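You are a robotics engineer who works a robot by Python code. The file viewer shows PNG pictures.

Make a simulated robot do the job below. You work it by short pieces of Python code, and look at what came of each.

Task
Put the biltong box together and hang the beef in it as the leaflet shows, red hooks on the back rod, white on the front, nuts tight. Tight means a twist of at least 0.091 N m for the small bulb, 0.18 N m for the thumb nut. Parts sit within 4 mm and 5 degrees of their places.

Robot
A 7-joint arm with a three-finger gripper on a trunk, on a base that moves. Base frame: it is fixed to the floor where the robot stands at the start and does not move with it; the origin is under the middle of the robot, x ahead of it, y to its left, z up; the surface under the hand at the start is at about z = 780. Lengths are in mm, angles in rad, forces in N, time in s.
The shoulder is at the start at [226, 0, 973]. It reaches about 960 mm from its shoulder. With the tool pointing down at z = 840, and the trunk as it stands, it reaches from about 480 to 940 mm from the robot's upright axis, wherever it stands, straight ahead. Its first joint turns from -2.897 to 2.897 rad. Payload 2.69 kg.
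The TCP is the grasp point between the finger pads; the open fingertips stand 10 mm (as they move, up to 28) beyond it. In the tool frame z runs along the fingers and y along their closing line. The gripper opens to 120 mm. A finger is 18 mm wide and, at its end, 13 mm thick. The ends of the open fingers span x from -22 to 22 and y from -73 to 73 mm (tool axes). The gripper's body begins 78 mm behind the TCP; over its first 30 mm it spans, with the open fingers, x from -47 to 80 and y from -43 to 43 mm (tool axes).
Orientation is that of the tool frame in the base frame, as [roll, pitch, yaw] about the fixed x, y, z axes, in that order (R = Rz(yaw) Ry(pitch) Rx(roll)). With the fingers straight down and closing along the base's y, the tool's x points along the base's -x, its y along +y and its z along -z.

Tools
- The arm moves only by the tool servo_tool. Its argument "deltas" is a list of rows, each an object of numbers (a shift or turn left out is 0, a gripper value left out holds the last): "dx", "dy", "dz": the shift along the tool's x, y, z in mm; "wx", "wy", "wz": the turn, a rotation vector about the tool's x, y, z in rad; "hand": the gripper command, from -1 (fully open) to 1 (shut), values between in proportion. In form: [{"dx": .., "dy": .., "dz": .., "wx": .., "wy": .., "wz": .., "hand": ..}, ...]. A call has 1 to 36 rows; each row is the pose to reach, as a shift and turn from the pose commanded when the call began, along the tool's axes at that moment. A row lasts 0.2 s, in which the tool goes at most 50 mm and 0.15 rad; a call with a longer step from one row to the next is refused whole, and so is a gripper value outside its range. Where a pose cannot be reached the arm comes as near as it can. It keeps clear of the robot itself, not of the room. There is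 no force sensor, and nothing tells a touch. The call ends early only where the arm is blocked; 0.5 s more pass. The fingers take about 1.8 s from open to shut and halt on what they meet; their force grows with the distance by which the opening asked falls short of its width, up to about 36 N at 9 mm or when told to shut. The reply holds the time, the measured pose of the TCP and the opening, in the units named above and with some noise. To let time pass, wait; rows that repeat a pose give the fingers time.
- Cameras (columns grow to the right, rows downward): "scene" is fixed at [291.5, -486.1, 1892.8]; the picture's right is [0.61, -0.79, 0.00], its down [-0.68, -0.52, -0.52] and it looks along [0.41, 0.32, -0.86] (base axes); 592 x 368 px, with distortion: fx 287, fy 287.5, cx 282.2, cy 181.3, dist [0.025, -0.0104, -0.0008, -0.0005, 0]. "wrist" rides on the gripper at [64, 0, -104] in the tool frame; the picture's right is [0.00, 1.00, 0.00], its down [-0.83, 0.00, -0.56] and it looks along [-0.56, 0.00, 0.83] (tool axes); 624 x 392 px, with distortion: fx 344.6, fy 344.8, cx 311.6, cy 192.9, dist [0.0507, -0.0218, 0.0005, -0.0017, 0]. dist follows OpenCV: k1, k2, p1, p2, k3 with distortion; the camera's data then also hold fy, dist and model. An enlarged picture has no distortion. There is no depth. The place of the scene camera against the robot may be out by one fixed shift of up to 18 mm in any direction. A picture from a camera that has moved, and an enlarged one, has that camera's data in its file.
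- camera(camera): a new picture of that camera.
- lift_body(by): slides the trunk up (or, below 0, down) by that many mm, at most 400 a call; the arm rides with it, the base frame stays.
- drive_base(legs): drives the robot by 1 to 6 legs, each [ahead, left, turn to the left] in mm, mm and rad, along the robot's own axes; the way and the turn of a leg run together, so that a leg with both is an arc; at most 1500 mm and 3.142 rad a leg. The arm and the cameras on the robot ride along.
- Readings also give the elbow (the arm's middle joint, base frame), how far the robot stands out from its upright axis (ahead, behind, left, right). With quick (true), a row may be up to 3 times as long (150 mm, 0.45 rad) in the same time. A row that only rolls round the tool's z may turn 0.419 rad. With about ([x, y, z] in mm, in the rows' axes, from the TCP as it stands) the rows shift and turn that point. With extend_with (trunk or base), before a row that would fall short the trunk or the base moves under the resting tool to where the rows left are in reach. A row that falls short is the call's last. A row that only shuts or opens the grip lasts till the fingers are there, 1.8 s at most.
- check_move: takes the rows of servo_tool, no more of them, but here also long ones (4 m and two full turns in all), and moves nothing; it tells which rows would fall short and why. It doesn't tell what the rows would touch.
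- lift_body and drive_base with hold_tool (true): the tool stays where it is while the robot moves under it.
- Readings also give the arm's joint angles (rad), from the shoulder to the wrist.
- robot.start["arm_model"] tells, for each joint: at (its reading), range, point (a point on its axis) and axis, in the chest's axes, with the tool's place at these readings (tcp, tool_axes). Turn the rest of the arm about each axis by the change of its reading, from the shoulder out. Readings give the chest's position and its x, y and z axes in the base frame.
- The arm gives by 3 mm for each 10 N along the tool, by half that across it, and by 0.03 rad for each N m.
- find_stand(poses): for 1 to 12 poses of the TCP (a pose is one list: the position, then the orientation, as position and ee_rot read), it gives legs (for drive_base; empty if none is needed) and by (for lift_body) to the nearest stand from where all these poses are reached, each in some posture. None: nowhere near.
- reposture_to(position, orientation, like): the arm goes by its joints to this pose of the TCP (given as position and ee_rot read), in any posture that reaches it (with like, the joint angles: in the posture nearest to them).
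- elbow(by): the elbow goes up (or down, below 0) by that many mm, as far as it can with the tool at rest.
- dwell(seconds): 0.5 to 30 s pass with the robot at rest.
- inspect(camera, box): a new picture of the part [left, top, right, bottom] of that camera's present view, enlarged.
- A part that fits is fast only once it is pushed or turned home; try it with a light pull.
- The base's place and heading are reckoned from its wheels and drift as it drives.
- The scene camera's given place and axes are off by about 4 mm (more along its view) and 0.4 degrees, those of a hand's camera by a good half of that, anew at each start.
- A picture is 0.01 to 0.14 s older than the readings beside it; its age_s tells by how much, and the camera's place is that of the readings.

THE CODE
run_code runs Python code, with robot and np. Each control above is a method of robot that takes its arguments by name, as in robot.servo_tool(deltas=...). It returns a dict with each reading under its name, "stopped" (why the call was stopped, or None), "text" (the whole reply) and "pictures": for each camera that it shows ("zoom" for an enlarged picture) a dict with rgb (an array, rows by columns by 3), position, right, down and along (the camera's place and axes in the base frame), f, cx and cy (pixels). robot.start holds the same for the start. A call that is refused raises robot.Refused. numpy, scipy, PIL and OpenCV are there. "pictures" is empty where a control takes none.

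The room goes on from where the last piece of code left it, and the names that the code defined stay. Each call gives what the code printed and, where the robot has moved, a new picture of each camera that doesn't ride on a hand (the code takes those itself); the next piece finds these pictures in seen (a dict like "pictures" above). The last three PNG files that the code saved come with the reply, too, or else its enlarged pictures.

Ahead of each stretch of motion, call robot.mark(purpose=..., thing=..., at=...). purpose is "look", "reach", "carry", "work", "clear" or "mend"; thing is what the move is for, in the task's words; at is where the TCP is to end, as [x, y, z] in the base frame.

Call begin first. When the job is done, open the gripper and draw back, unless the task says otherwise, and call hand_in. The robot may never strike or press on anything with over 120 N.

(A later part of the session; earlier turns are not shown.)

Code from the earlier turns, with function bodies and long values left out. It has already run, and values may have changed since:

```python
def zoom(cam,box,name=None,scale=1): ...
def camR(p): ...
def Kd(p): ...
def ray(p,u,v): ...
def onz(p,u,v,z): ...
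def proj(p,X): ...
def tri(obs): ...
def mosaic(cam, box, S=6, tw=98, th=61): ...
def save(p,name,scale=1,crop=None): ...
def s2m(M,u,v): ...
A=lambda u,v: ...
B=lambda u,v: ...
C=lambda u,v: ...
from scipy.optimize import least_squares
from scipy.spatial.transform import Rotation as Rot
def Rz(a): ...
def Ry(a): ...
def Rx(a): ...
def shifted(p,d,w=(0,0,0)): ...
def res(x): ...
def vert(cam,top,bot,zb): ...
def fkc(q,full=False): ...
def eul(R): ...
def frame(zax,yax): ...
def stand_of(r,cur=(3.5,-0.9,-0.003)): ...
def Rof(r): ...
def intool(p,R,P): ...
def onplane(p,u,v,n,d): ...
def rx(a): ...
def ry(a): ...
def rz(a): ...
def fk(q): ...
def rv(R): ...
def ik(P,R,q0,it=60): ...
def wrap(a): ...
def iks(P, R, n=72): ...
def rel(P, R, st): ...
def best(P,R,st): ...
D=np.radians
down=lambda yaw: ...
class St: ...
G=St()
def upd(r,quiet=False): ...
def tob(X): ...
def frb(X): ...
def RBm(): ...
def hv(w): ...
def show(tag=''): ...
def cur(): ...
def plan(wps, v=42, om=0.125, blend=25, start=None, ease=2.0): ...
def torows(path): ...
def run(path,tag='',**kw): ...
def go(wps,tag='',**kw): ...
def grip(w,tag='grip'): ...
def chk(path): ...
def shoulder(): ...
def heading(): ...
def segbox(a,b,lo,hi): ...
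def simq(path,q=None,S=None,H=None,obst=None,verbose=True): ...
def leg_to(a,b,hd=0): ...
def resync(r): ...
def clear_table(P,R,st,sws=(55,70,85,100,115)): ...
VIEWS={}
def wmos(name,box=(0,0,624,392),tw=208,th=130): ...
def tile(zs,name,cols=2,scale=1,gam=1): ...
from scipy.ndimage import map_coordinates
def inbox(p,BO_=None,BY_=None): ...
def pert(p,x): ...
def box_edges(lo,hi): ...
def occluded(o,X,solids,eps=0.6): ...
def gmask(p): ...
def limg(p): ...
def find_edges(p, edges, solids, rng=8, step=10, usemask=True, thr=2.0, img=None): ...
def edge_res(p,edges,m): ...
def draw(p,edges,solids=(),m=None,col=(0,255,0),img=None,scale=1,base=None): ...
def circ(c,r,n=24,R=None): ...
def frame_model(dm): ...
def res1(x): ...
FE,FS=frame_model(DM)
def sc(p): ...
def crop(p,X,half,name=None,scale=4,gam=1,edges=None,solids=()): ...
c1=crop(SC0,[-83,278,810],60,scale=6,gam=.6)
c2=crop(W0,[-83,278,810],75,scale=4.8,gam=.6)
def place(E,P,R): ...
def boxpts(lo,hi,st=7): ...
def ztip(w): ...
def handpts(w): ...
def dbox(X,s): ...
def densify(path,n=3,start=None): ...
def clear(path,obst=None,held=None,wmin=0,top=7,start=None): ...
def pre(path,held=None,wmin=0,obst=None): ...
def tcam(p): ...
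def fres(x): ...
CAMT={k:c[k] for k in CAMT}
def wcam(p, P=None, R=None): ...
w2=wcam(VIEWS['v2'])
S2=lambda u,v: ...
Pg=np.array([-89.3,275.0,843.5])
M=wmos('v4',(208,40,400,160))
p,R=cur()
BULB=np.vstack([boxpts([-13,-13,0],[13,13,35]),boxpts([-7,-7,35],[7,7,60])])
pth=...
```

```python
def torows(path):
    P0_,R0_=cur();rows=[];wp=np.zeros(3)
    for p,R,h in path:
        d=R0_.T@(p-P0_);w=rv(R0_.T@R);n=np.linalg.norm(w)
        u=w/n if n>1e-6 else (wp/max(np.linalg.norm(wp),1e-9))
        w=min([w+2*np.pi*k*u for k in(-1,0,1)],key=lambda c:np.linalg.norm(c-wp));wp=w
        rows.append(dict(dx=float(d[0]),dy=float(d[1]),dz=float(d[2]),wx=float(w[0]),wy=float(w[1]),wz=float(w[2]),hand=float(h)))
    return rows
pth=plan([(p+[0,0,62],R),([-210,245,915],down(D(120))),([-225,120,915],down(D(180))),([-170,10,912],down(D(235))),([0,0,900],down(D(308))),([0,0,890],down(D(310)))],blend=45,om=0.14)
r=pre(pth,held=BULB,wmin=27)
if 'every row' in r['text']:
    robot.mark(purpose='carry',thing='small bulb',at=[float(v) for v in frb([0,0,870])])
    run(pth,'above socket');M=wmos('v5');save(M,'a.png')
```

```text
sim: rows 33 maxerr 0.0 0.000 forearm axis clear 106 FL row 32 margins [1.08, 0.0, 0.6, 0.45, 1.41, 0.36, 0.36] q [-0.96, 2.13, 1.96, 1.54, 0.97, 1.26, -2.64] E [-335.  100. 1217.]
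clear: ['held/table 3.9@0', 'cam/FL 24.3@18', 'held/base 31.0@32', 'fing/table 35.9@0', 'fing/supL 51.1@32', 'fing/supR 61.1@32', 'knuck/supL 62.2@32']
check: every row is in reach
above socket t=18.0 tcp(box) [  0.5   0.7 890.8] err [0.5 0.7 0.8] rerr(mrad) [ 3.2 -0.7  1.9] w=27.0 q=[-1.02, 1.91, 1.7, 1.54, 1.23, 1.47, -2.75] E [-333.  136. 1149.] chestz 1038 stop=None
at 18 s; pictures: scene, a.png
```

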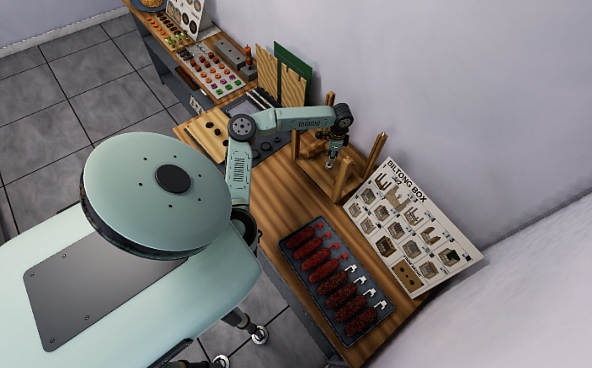

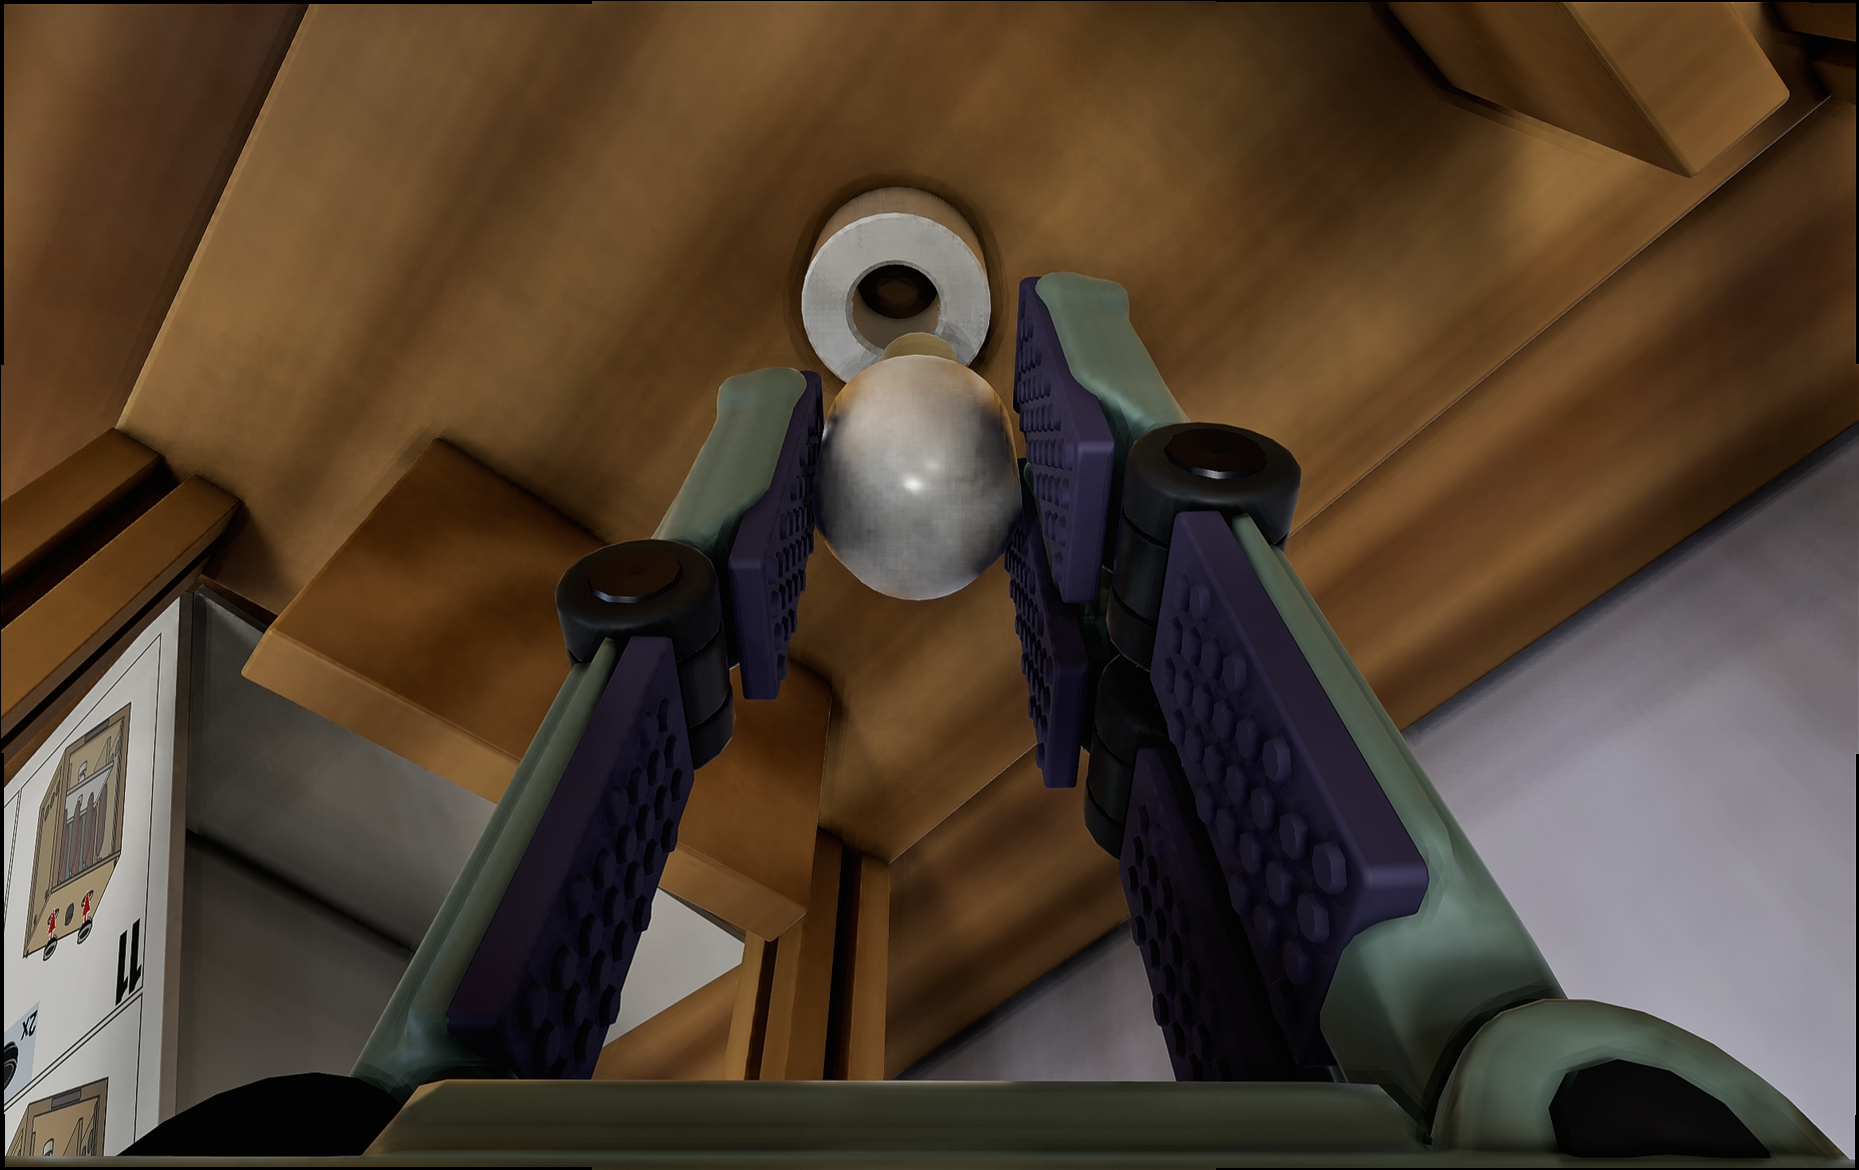

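```python
lib5=r'''
def robust(r,s): return np.sign(r)*np.sqrt(np.log1p((r/s)**2))*s
def regcam(c0,E,S,rngs=(24,14,8,5,3),prior=(4,4,4,8,8,8),usemask=True,x0=None,extra=None):
    x=np.zeros(6) if x0 is None else np.array(x0,float)
    for rng in rngs:
        m=find_edges(pert(c0,x),E,S,rng,img=c0,usemask=usemask)
        f=lambda x:np.r_[robust(edge_res(pert(c0,x),E,m),max(rng/4,.7)),x/np.array(prior)*2]
        so=least_squares(f,x);x=so.x
    r=edge_res(pert(c0,x),E,m);cov=np.linalg.inv(so.jac.T@so.jac)
    print('reg n=%d med=%.2f in=%.2f x=%s sd=%s'%(len(m),np.median(np.abs(r)),np.mean(np.abs(r)<1),np.round(x,1),np.round(np.sqrt(np.diag(cov))*2,1)))
    return pert(c0,x),x,m
def toolof(c):
    R=camR(c).T@camR(CAMT);R=Rot.from_matrix(R).as_matrix();return c['position']-R@CAMT['position'],R
REG=[]
def register(name,E=None,S=None,show_=None,**kw):
    V=VIEWS[name];c0=wcam(V);E=FE if E is None else E;S=FS if S is None else S
    c,x,m=regcam(c0,E,S,**kw);P,R=toolof(c);cp,cR=tob(V['cP']),RBm().T@V['cR'];mp,mR=tob(V['P']),RBm().T@V['R']
    print(' true tool',np.round(P,1),'true-cmd',np.round(P-cp,1),np.round(rv(R@cR.T)*1000,1),'true-meas',np.round(P-mp,1),np.round(rv(R@mR.T)*1000,1))
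    V['cam']=c;V['tP']=P;V['tR']=R;REG.append((name,G.BO.copy(),G.BY))
    if show_: save(draw(c,E,S,m),show_)
    return c
'''
exec(lib5)
c=register('v5',show_='a.png')
zb=zoom('wrist',[255,60,355,130]);zbt=tcam(zb);save(zb,'b.png',2)
```

```text
reg n=441 med=0.29 in=0.82 x=[ 5.  -0.2 -3.1  1.5  0.1  1.7] sd=[0.2 0.2 0.1 1.1 0.7 0.4]
 true tool [  5.1  -0.  886.8] true-cmd [ 5.1 -0.  -3.2] [1.5 0.1 1.7] true-meas [ 4.5 -0.7 -3.9] [-1.7  0.8 -0.1]
at 18 s; pictures: a.png, b.png
```

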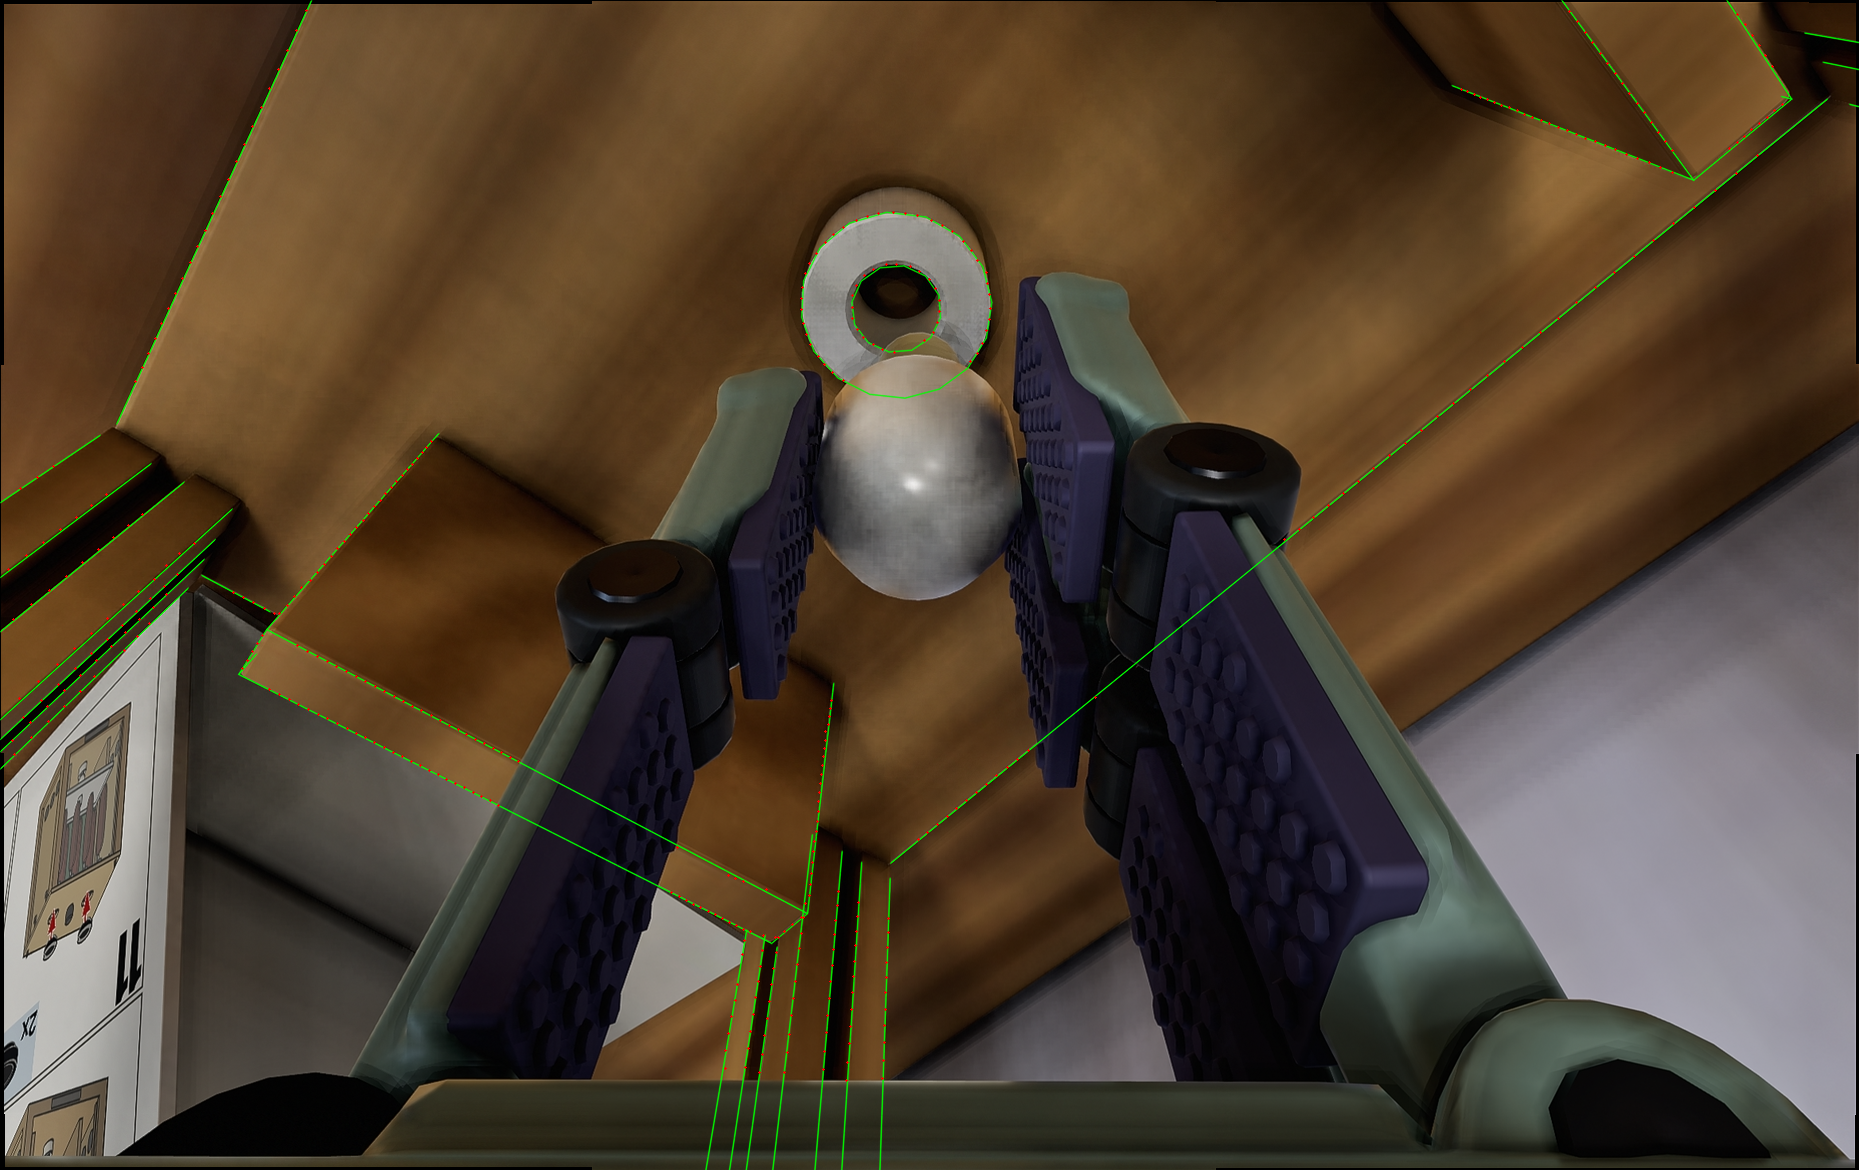

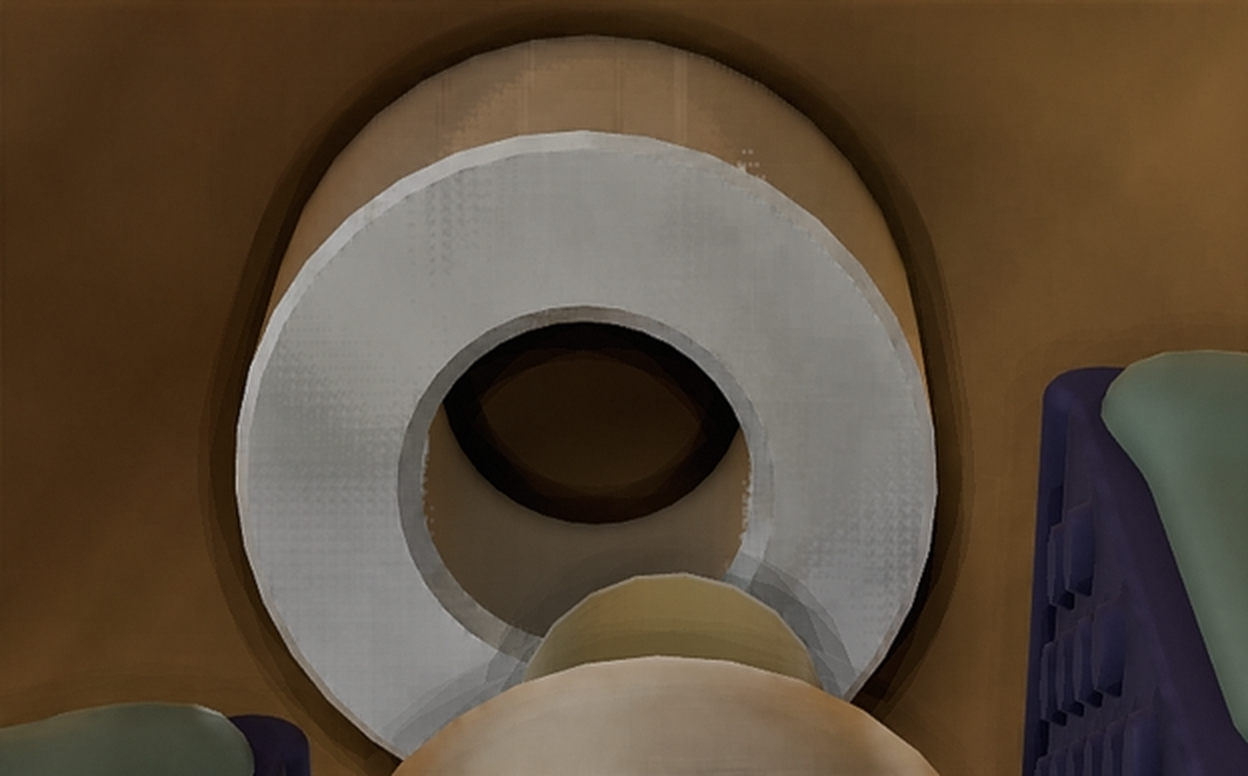

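```python
arc=[(527,672),(560,617),(610,585),(680,573),(740,586),(790,625),(815,672)]
for zt in (54,56,58,60,62):
    P_=np.array([onplane(zbt,u/2,v/2,[0,0,1],zt)[:2] for u,v in arc])
    so=least_squares(lambda x:np.linalg.norm(P_-x[:2],axis=1)-x[2],[0,0,7]);print(zt,np.round(so.x,2).tolist())
WT=tcam(VIEWS['v5'])
for zt in (8,10,12,14):print(zt,onplane(WT,817,500,[0,0,1],zt),onplane(WT,1022,500,[0,0,1],zt))
print(tob(G.cP),np.linalg.norm(c['position']-[0,0,817.4]))
```

```text
54 [-1.52, 0.14, 6.55]
56 [-2.36, 0.13, 6.63]
58 [-3.19, 0.13, 6.71]
60 [-4.03, 0.12, 6.8]
62 [-4.87, 0.11, 6.88]
8 [  0.9 -12.2   8. ] [ 1. 13.  8.]
10 [ -0.3 -12.4  10. ] [-0.1 13.2 10. ]
12 [ -1.4 -12.6  12. ] [-1.3 13.4 12. ]
14 [ -2.5 -12.9  14. ] [-2.4 13.6 14. ]
[  0.   0. 890.] 183.29581126684397
at 18 s; pictures: none, as the robot has not moved
```

```python
def adopt(name,rot=False):
    V=VIEWS[name];cp=tob(V['cP'])
    if rot: G.BY-=rv(V['tR']@(RBm().T@V['cR']).T)[2]
    G.BO=V['cP']-RBm()@V['tP']
adopt('v5');p,R=cur();print(p)
Rs_=down(D(310))
go([([0,0,876],Rs_),([0,0,863],Rs_)],'in socket',v=10,blend=4)
M=wmos('v6');c=register('v6',rngs=(8,5,3));zb=zoom('wrist',[255,80,355,150]);save(zb,'b.png',1.5)
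```

```text
[  5.1  -0.  886.8]
in socket t=19.4 tcp(box) [  1.2   1.7 870.6] err [1.2 1.7 7.6] rerr(mrad) [-3.  -7.3  2.9] w=26.4 q=[-1.03, 1.89, 1.71, 1.57, 1.25, 1.43, -2.76] E [-330.  139. 1139.] chestz 1038 stop=None
reg n=244 med=0.35 in=0.72 x=[-0.8  0.5 -1.1 -3.6 -5.   1.8] sd=[0.2 0.3 0.3 2.  1.3 0.6]
 true tool [ -0.2   0.2 862.3] true-cmd [-0.2  0.2 -0.7] [-3.6 -5.   1.8] true-meas [-1.4 -1.5 -8.3] [-0.5  2.3 -1.1]
at 19 s; pictures: scene, b.png
```

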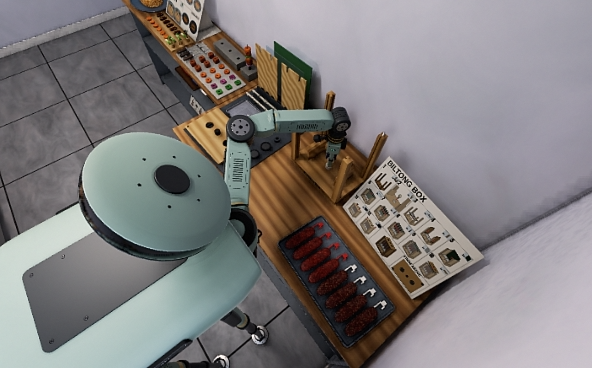

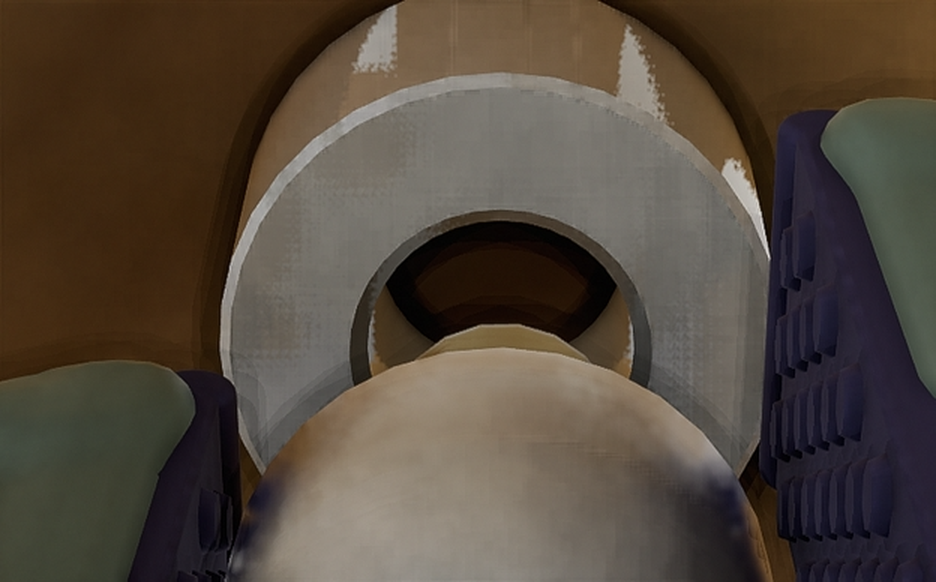

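```python
c=register('v6',x0=[1,1,7.6,0,0,0],show_='a.png')
zbt=tcam(zb)
arc=[(420,358),(450,336),(487,324),(520,325),(555,338),(590,362)]
for zt in (48,50,52,54,56,58,60,62):
    P_=np.array([onplane(zbt,u/1.5,v/1.5,[0,0,1],zt)[:2] for u,v in arc])
    so=least_squares(lambda x:np.linalg.norm(P_-x[:2],axis=1)-6.7,[0,0]);print(zt,np.round(so.x,2).tolist())
zs=sc(zoom('scene',[305,140,365,180],'b.png',2.5))
```

```text
reg n=405 med=0.32 in=0.80 x=[-1.1  0.4  7.  -3.5 -7.4  2. ] sd=[0.2 0.2 0.1 1.  0.7 0.4]
 true tool [ -0.3   0.2 870.5] true-cmd [-0.3  0.2  7.5] [-3.5 -7.4  2. ] true-meas [-1.4 -1.6 -0.1] [-0.4 -0.2 -0.8]
48 [-2.98, 0.1]
50 [-3.77, 0.09]
52 [-4.56, 0.09]
54 [-5.35, 0.08]
56 [-6.14, 0.07]
58 [4.72, 0.33]
60 [3.89, 0.32]
62 [3.06, 0.31]
at 19 s; pictures: a.png, b.png
```

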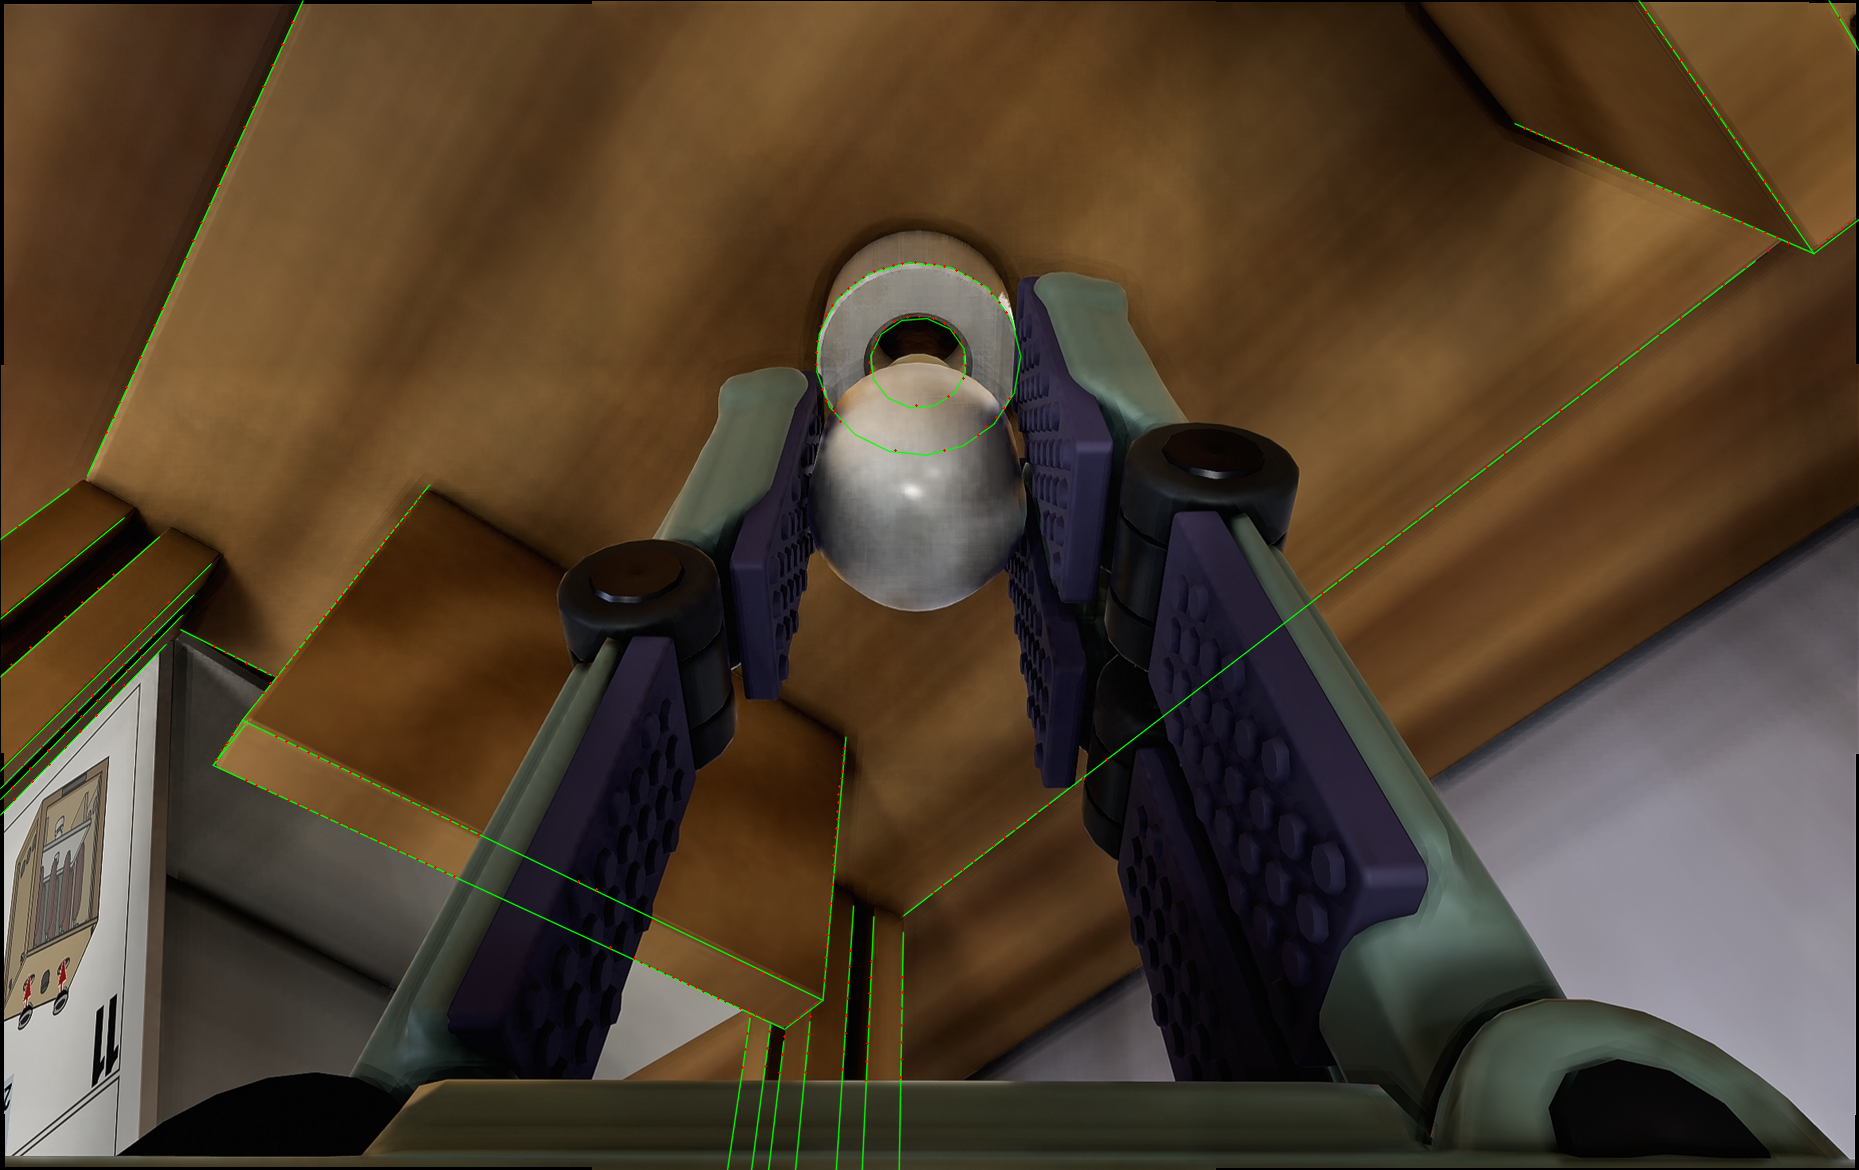

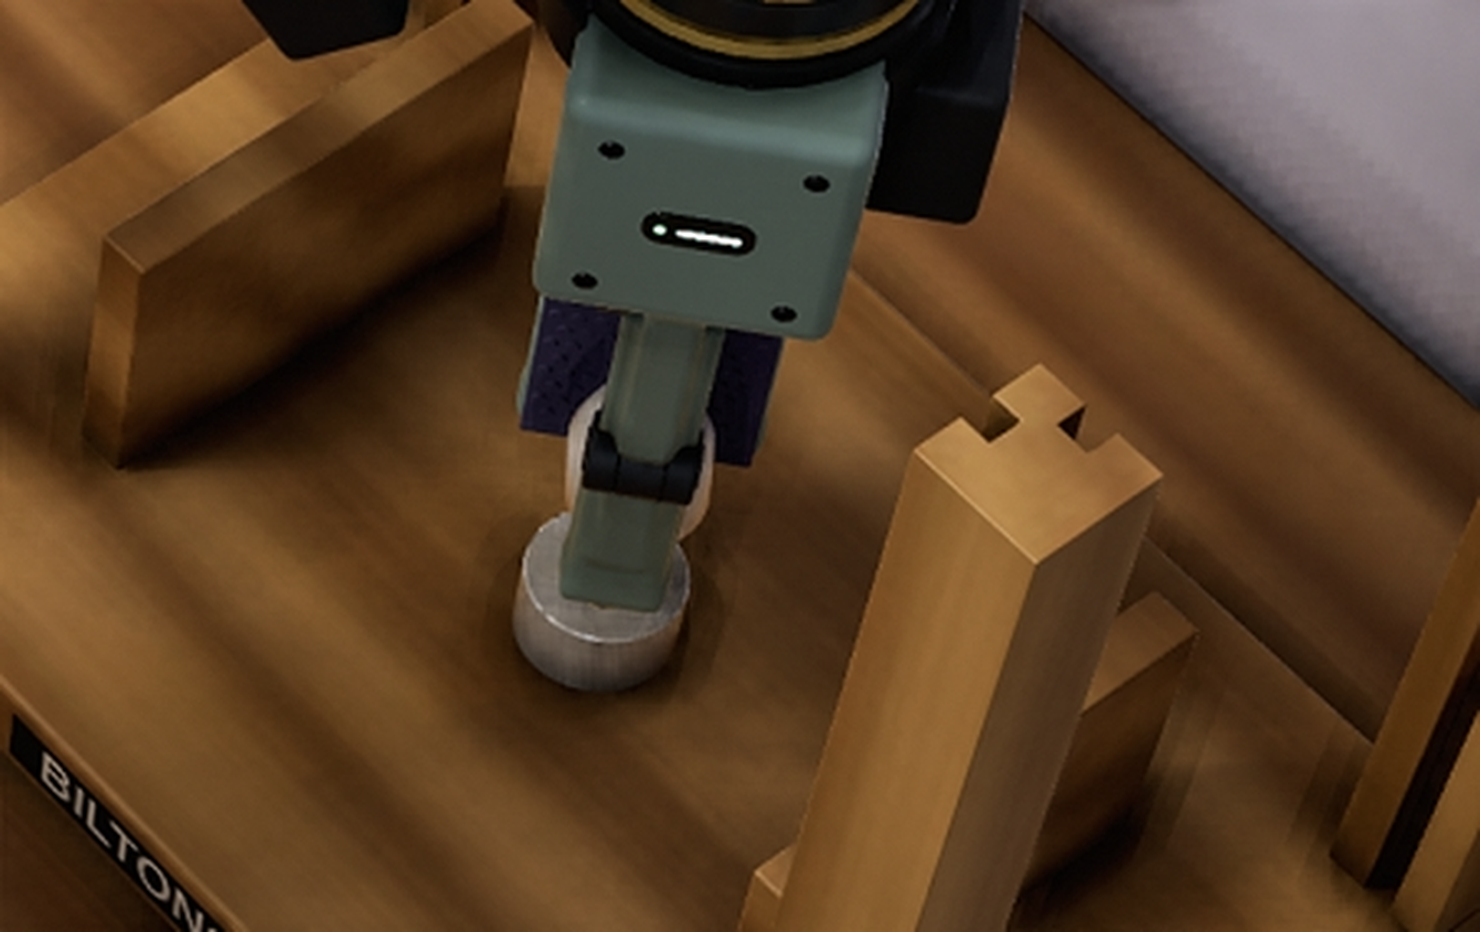

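```python
from scipy.spatial import ConvexHull
def rev_sil(cam,top,axis,prof,n=48):
    # silhouette segments (3D) of convex body of revolution; prof=[(s,r)]
    axis=axis/np.linalg.norm(axis);e1=np.cross(axis,[0,1,0.1]);e1/=np.linalg.norm(e1);e2=np.cross(axis,e1);an=np.linspace(0,2*np.pi,n,endpoint=False)
    X=np.vstack([top+axis*s+r*(np.outer(np.cos(an),e1)+np.outer(np.sin(an),e2)) for s,r in prof]);uv=proj(cam,X);h=ConvexHull(uv)
    return X[h.vertices],h.equations
def hull_pts(cam,X,rng,n=70,keep=None):
    uv=proj(cam,X);uv=np.vstack([uv,uv[:1]]);s=np.r_[0,np.cumsum(np.linalg.norm(np.diff(uv,axis=0),axis=1))];t=np.linspace(0,s[-1],n,endpoint=False)
    P=np.stack([np.interp(t,s,uv[:,0]),np.interp(t,s,uv[:,1])],1);d=np.roll(P,-1,0)-np.roll(P,1,0);d/=np.linalg.norm(d,axis=1)[:,None];nn=np.stack([-d[:,1],d[:,0]],1);I=limg(cam);out=[]
    for p_,n_ in zip(P,nn):
        if keep is not None and not keep(p_): continue
        ss=np.arange(-rng,rng+.01,.5);q=p_+ss[:,None]*n_;pr=np.stack([map_coordinates(I[...,c],[q[:,1],q[:,0]],order=1) for c in range(3)],1);g=np.linalg.norm(np.gradient(pr,axis=0),axis=1);j=np.argmax(g)
        if g[j]>2: out.append(q[j])
    return np.array(out)
def hull_res(eq,pts): return (pts@eq[:,:2].T+eq[:,2]).max(1)
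w3=wcam(VIEWS['v3'],tob(VIEWS['v3']['cP']),RBm().T@VIEWS['v3']['cR']);w2=wcam(VIEWS['v2'])
t5=tcam(VIEWS['v5']);t6=tcam(VIEWS['v6'])
cs=[c1,c2,w2,w3,t5,t6]
def unpack(x):
    r0,s1,R_,s2,s3,rn,s4,rf=x[:8];prof=[(0,r0),(s1,R_),(s2,R_),(s3,rn)]
    tops=[x[8:11]]*2+[x[8:11]+x[23:26]]+[x[8:11]+x[23:26]+x[26:29],x[13:16],x[18:21]];axs=[np.array([x[11],x[12],-1])]*4+[np.array([x[16],x[17],1]),np.array([x[21],x[22],1])]
    return prof,[(s3,rf),(s4,rf)],tops,axs
x0=np.array([7,7,13.3,24,32,8,52,6.8, -85,277,837,0,0, 0,0,4,-.05,0, 0,0,0,-.1,0, 0,0,0, 0,0,0.]);x=x0.copy()
sg=np.array([3,3,1,5,5,2,6,1, 5,5,6,.1,.1, 3,1,6,.1,.01, 3,1,6,.1,.01, 2,2,2, 1,1,.6])
f5=np.array([(527,672),(560,617),(610,585),(680,573),(740,586),(790,625),(815,672)])/2;f6=np.array([(420,358),(450,336),(487,324),(520,325),(555,338),(590,362)])/1.5
zc=dict(zbt)
man={0:[(240,278),(242,370),(448,278),(446,375),(343,186),(345,455),(280,207),(410,207),(290,432),(405,428)],
     1:[(272,360),(298,495),(540,455),(497,310),(420,586),(365,250),(345,545),(510,550),(312,280),(440,265)],
     2:[(865,280),(1011,280),(938,353),(936,185),(871,240),(1003,238),(885,331),(991,331),(895,201),(978,201)],
     3:[np.array(q)/1.3 for q in [(277,490),(547,490),(412,622),(412,304),(290,400),(535,400),(310,568),(513,568),(335,333),(488,333)]],
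     4:[(817,500),(1022,500),(919,600),(918,355),(824,425),(1013,425),(850,569),(990,566),(858,378),(979,378)],
     5:[(811,505),(1027,505),(918,611),(918,363),(820,440),(1016,440),(845,578),(992,577),(856,386),(981,386)]}
def fb(x):
    prof,foot,tops,axs=unpack(x);r=[]
    for i,cm in enumerate(cs):
        r.append(hull_res(rev_sil(cm,tops[i],axs[i],prof)[1],np.array(man[i],float))/(3 if i<2 else 1.5))
    r.append(hull_res(rev_sil(zc,tops[4],axs[4],foot)[1],f5)/2);r.append(hull_res(rev_sil(zc,tops[5],axs[5],foot)[1],f6)/2)
    return np.concatenate(r+[(x-x0)/sg])
so=least_squares(fb,x0);x=so.x;np.set_printoptions(precision=2);print(x[:8],x[8:13],x[13:18],x[18:23],x[23:],np.abs(so.fun).max())
prof,foot,tops,axs=unpack(x)
for i in (4,5): print('tip',tops[i]+axs[i]/np.linalg.norm(axs[i])*x[6],'mid',tops[i]+axs[i]*(x[1]+x[3])/2)
np.set_printoptions(precision=1)
```

```text
[ 9.83  7.95 13.69 24.6  32.82  8.91 46.46  6.4 ] [-84.64 280.07 833.89  -0.     0.02] [ 3.87  0.31  2.08 -0.28 -0.  ] [-3.03  0.28  3.62 -0.01 -0.  ] [ 0.14 -2.44 -1.54 -0.93  0.98  0.4 ] 5.149518934549633
tip [-8.69  0.17 46.81] mid [-0.7   0.26 18.36]
tip [-3.49  0.07 50.08] mid [-3.19  0.21 19.9 ]
at 19 s; pictures: none, as the robot has not moved
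```

```python
robot.mark(purpose='mend',thing='small bulb',at=[float(v) for v in frb([0,0,866])])
xt=Rs_[:,0]
go([([0,0,873],Rs_),(np.array([0,0,873.5])+4.6*xt,Rs_)],'over hole',v=6,blend=2,ease=1)
M=wmos('v7');c=register('v7',rngs=(14,8,5,3));zb=zoom('wrist',[255,80,355,150]);cz=dict(zb);cz.update({k:c[k] for k in CAMT})
save(draw(cz,circ([0,0,817.4],8.5)+circ([0,0,816.4],7.5),scale=2),'b.png')
zs=sc(zoom('scene',[315,150,345,175],'a.png',1.5))
```

```text
over hole t=20.5 tcp(box) [ -2.7   2.9 874.6] err [ 0.3 -0.6  1.1] rerr(mrad) [-4.   0.1  3.9] w=26.4 q=[-1.04, 1.9, 1.7, 1.57, 1.24, 1.44, -2.76] E [-336.  143. 1144.] chestz 1038 stop=None
reg n=452 med=0.42 in=0.75 x=[-0.2  0.9  0.4 -4.7 -2.2  1.6] sd=[0.2 0.2 0.1 1.  0.7 0.5]
 true tool [ -2.8   4.  874.2] true-cmd [0.1 0.5 0.7] [-4.7 -2.2  1.6] true-meas [-0.2  1.1 -0.3] [-0.7 -2.3 -2.3]
at 21 s; pictures: scene, b.png, a.png
```

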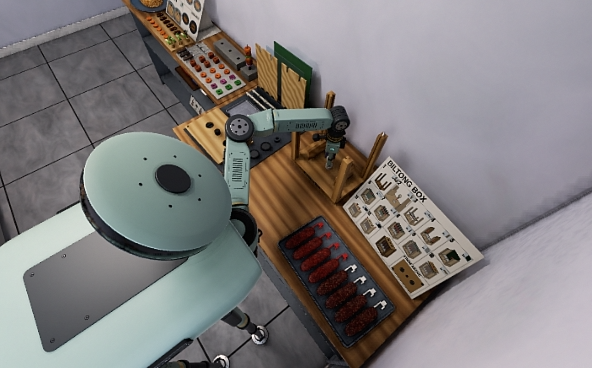

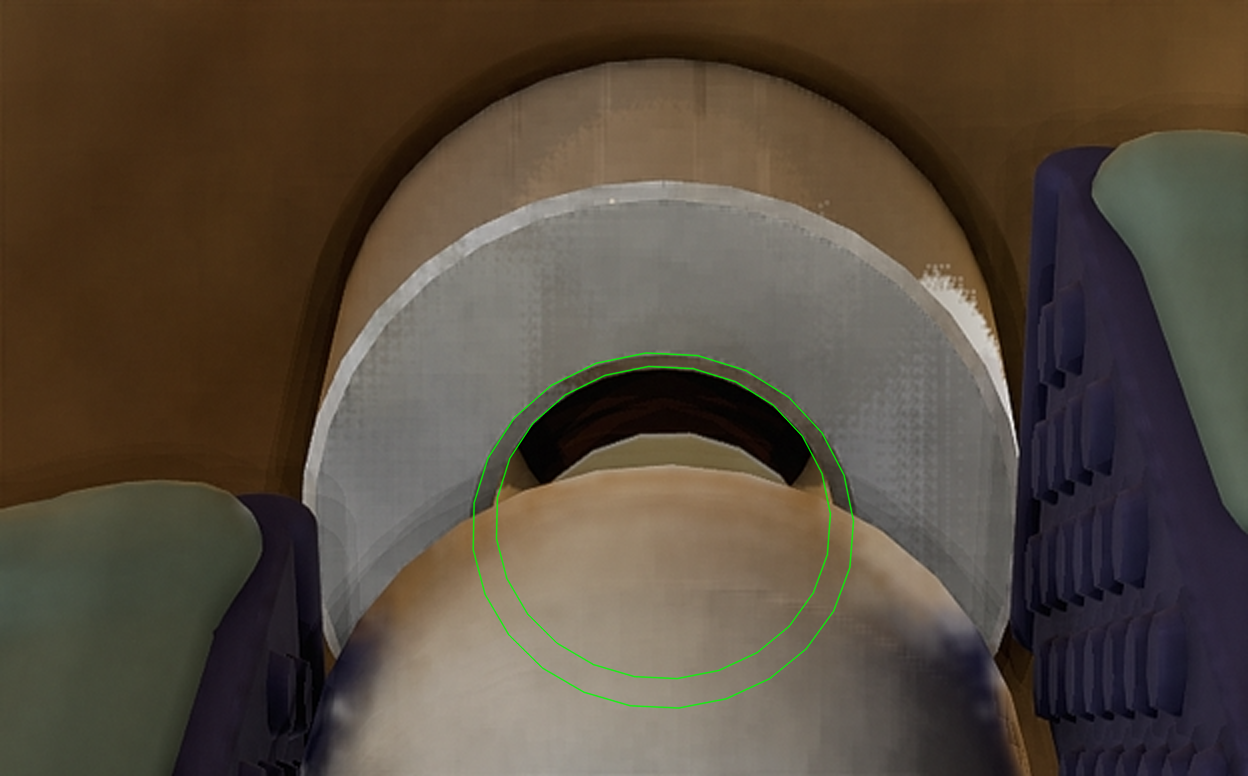

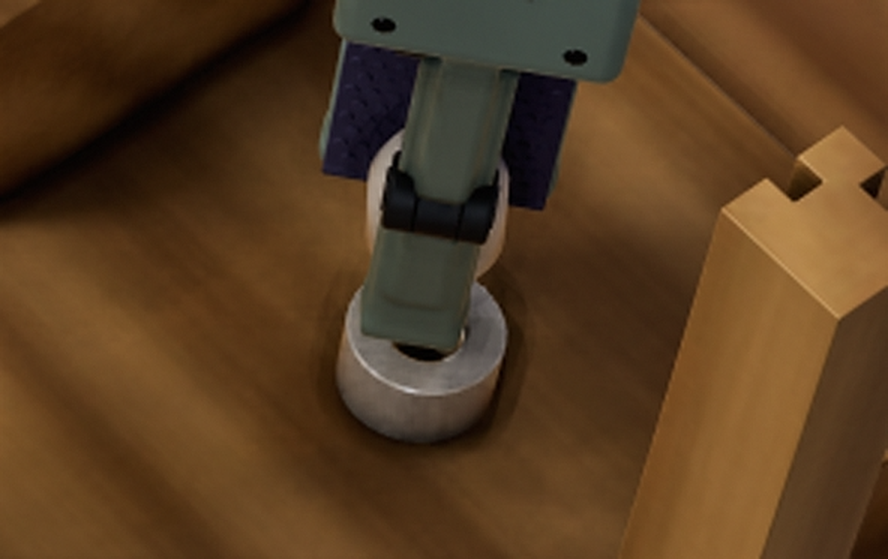

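```python
o=np.array([0,-0.3,0])
go([(o+[0,0,866]+4.4*xt,Rs_),(o+[0,0,862.5]+0.5*xt,Rs_)],'in',v=4,blend=1,ease=1)
M=wmos('v8');c=register('v8',x0=np.r_[tob(G.P)-cur()[0],0,0,0],rngs=(14,8,5,3));zb=zoom('wrist',[255,100,355,210]);cz=dict(zb);cz.update({k:c[k] for k in CAMT})
save(draw(cz,circ([0,0,817.4],8.5)+circ([0,0,860],13.4)+circ([0,0,843],13.4),scale=2.5),'b.png')
zs=sc(zoom('scene',[315,150,345,175],'a.png',1.5))
```

```text
in t=21.7 tcp(box) [ -0.5   1.6 864.1] err [-0.1  1.5  1.6] rerr(mrad) [1.1 1.7 1.9] w=26.4 q=[-1.03, 1.88, 1.72, 1.57, 1.25, 1.43, -2.76] E [-330.  140. 1139.] chestz 1039 stop=None
reg n=383 med=0.30 in=0.80 x=[-1.1  1.2  1.  -0.6  0.2  2.6] sd=[0.1 0.2 0.1 1.  0.7 0.5]
 true tool [ -1.3   1.4 863.5] true-cmd [-1.   1.3  1. ] [-0.6  0.2  2.6] true-meas [-0.9 -0.2 -0.6] [-1.7 -1.5  0.7]
at 22 s; pictures: scene, b.png, a.png
```

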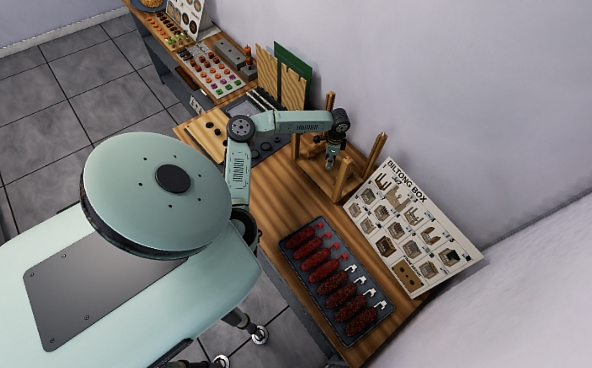

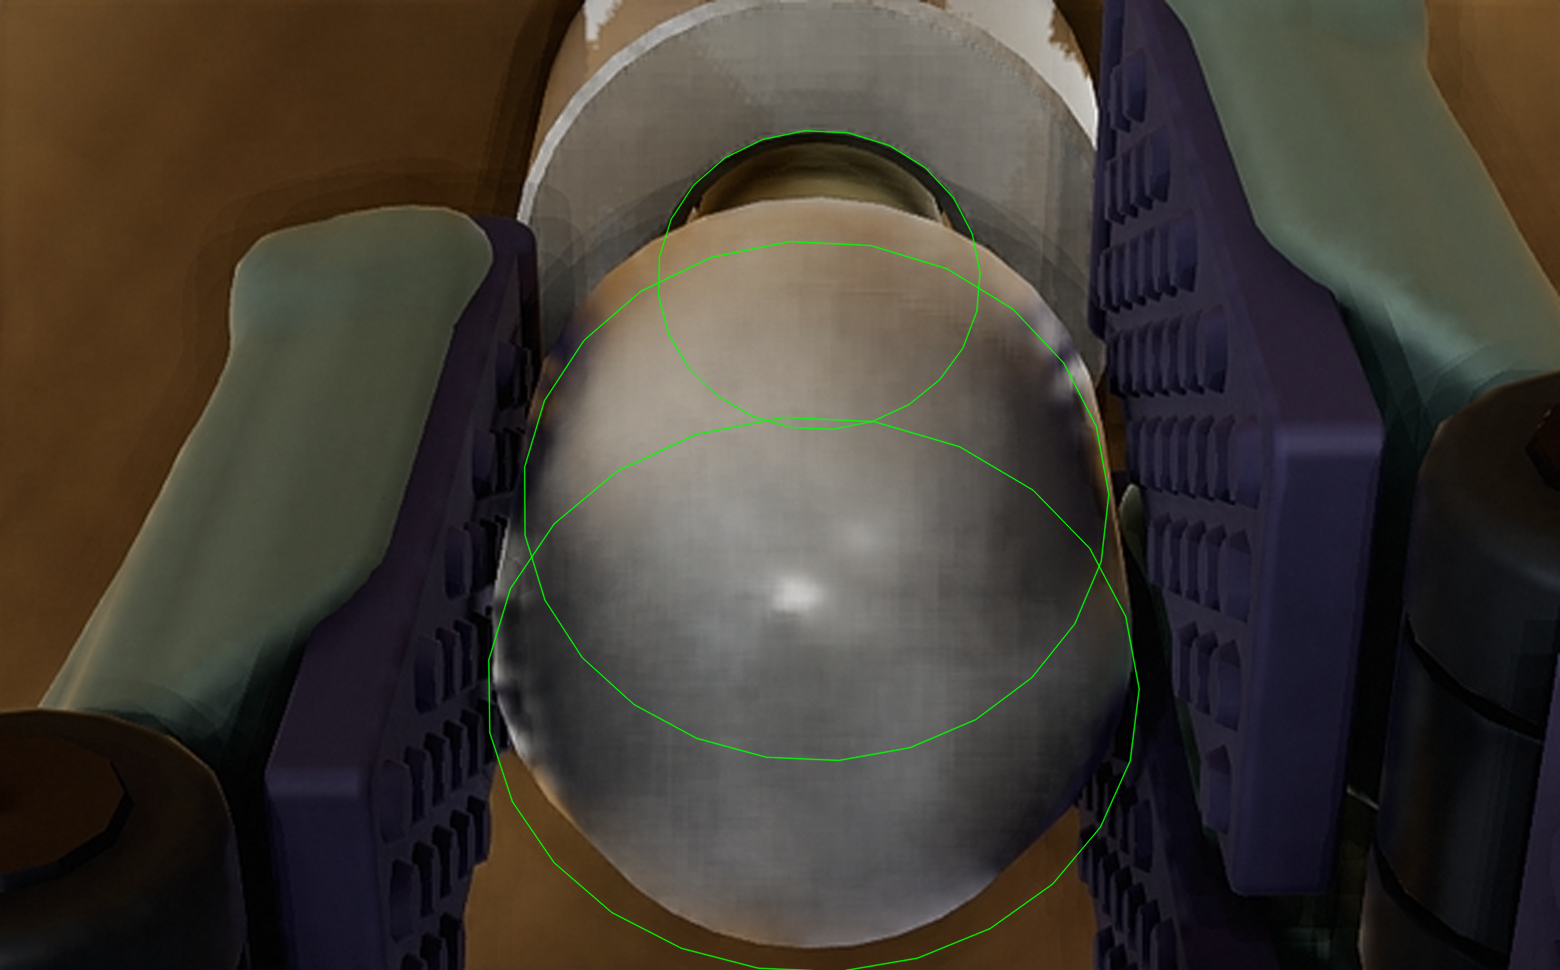

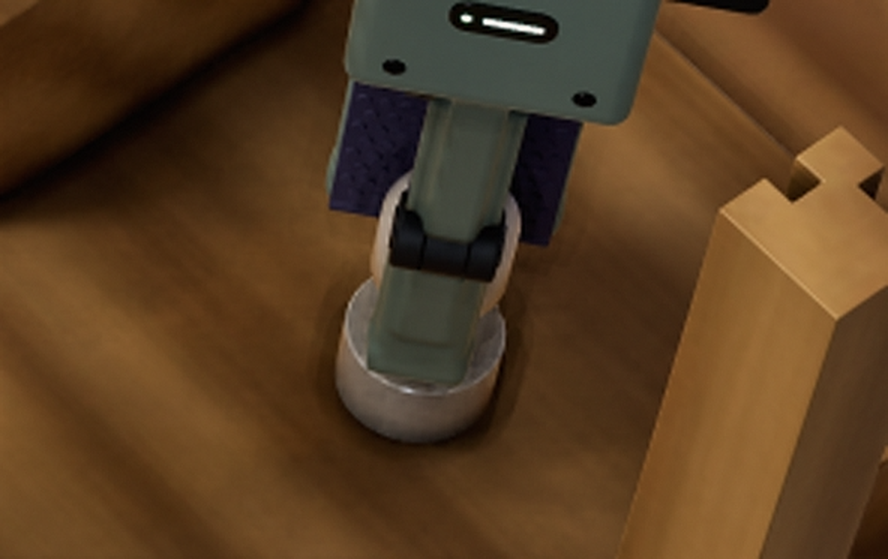

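```python
p=np.array([0,-0.4,860.])
run([(np.array([0,-0.4,861.5]),Rs_,hv(26)),(p,Rs_,hv(31)),(p,Rs_,hv(32))],'ease')
M=wmos('v9');c=register('v9',rngs=(14,8,5,3));zb=zoom('wrist',[255,100,355,210]);cz=dict(zb);cz.update({k:c[k] for k in CAMT})
save(draw(cz,circ([0,0,817.4],8.5)+circ([0,0,853],13.4)+circ([0,0,836],13.4),scale=2.5),'b.png')
zs=sc(zoom('scene',[315,150,345,175],'a.png',1.5))
```

```text
ease t=22.4 tcp(box) [  0.1   0.8 860. ] err [ 0.1  1.2 -0. ] rerr(mrad) [-0.1  3.3  1.9] w=31.2 q=[-1.03, 1.88, 1.73, 1.57, 1.26, 1.42, -2.77] E [-332.  140. 1138.] chestz 1038 stop=None
reg n=369 med=0.31 in=0.80 x=[-0.5  0.4 -0.2 -1.2  0.6  2.4] sd=[0.1 0.2 0.1 1.  0.7 0.4]
 true tool [ -0.4   0.  859.8] true-cmd [-0.4  0.4 -0.2] [-1.2  0.6  2.4] true-meas [-0.5 -0.8 -0.1] [-1.  -2.7  0.5]
at 22 s; pictures: scene, b.png, a.png
```

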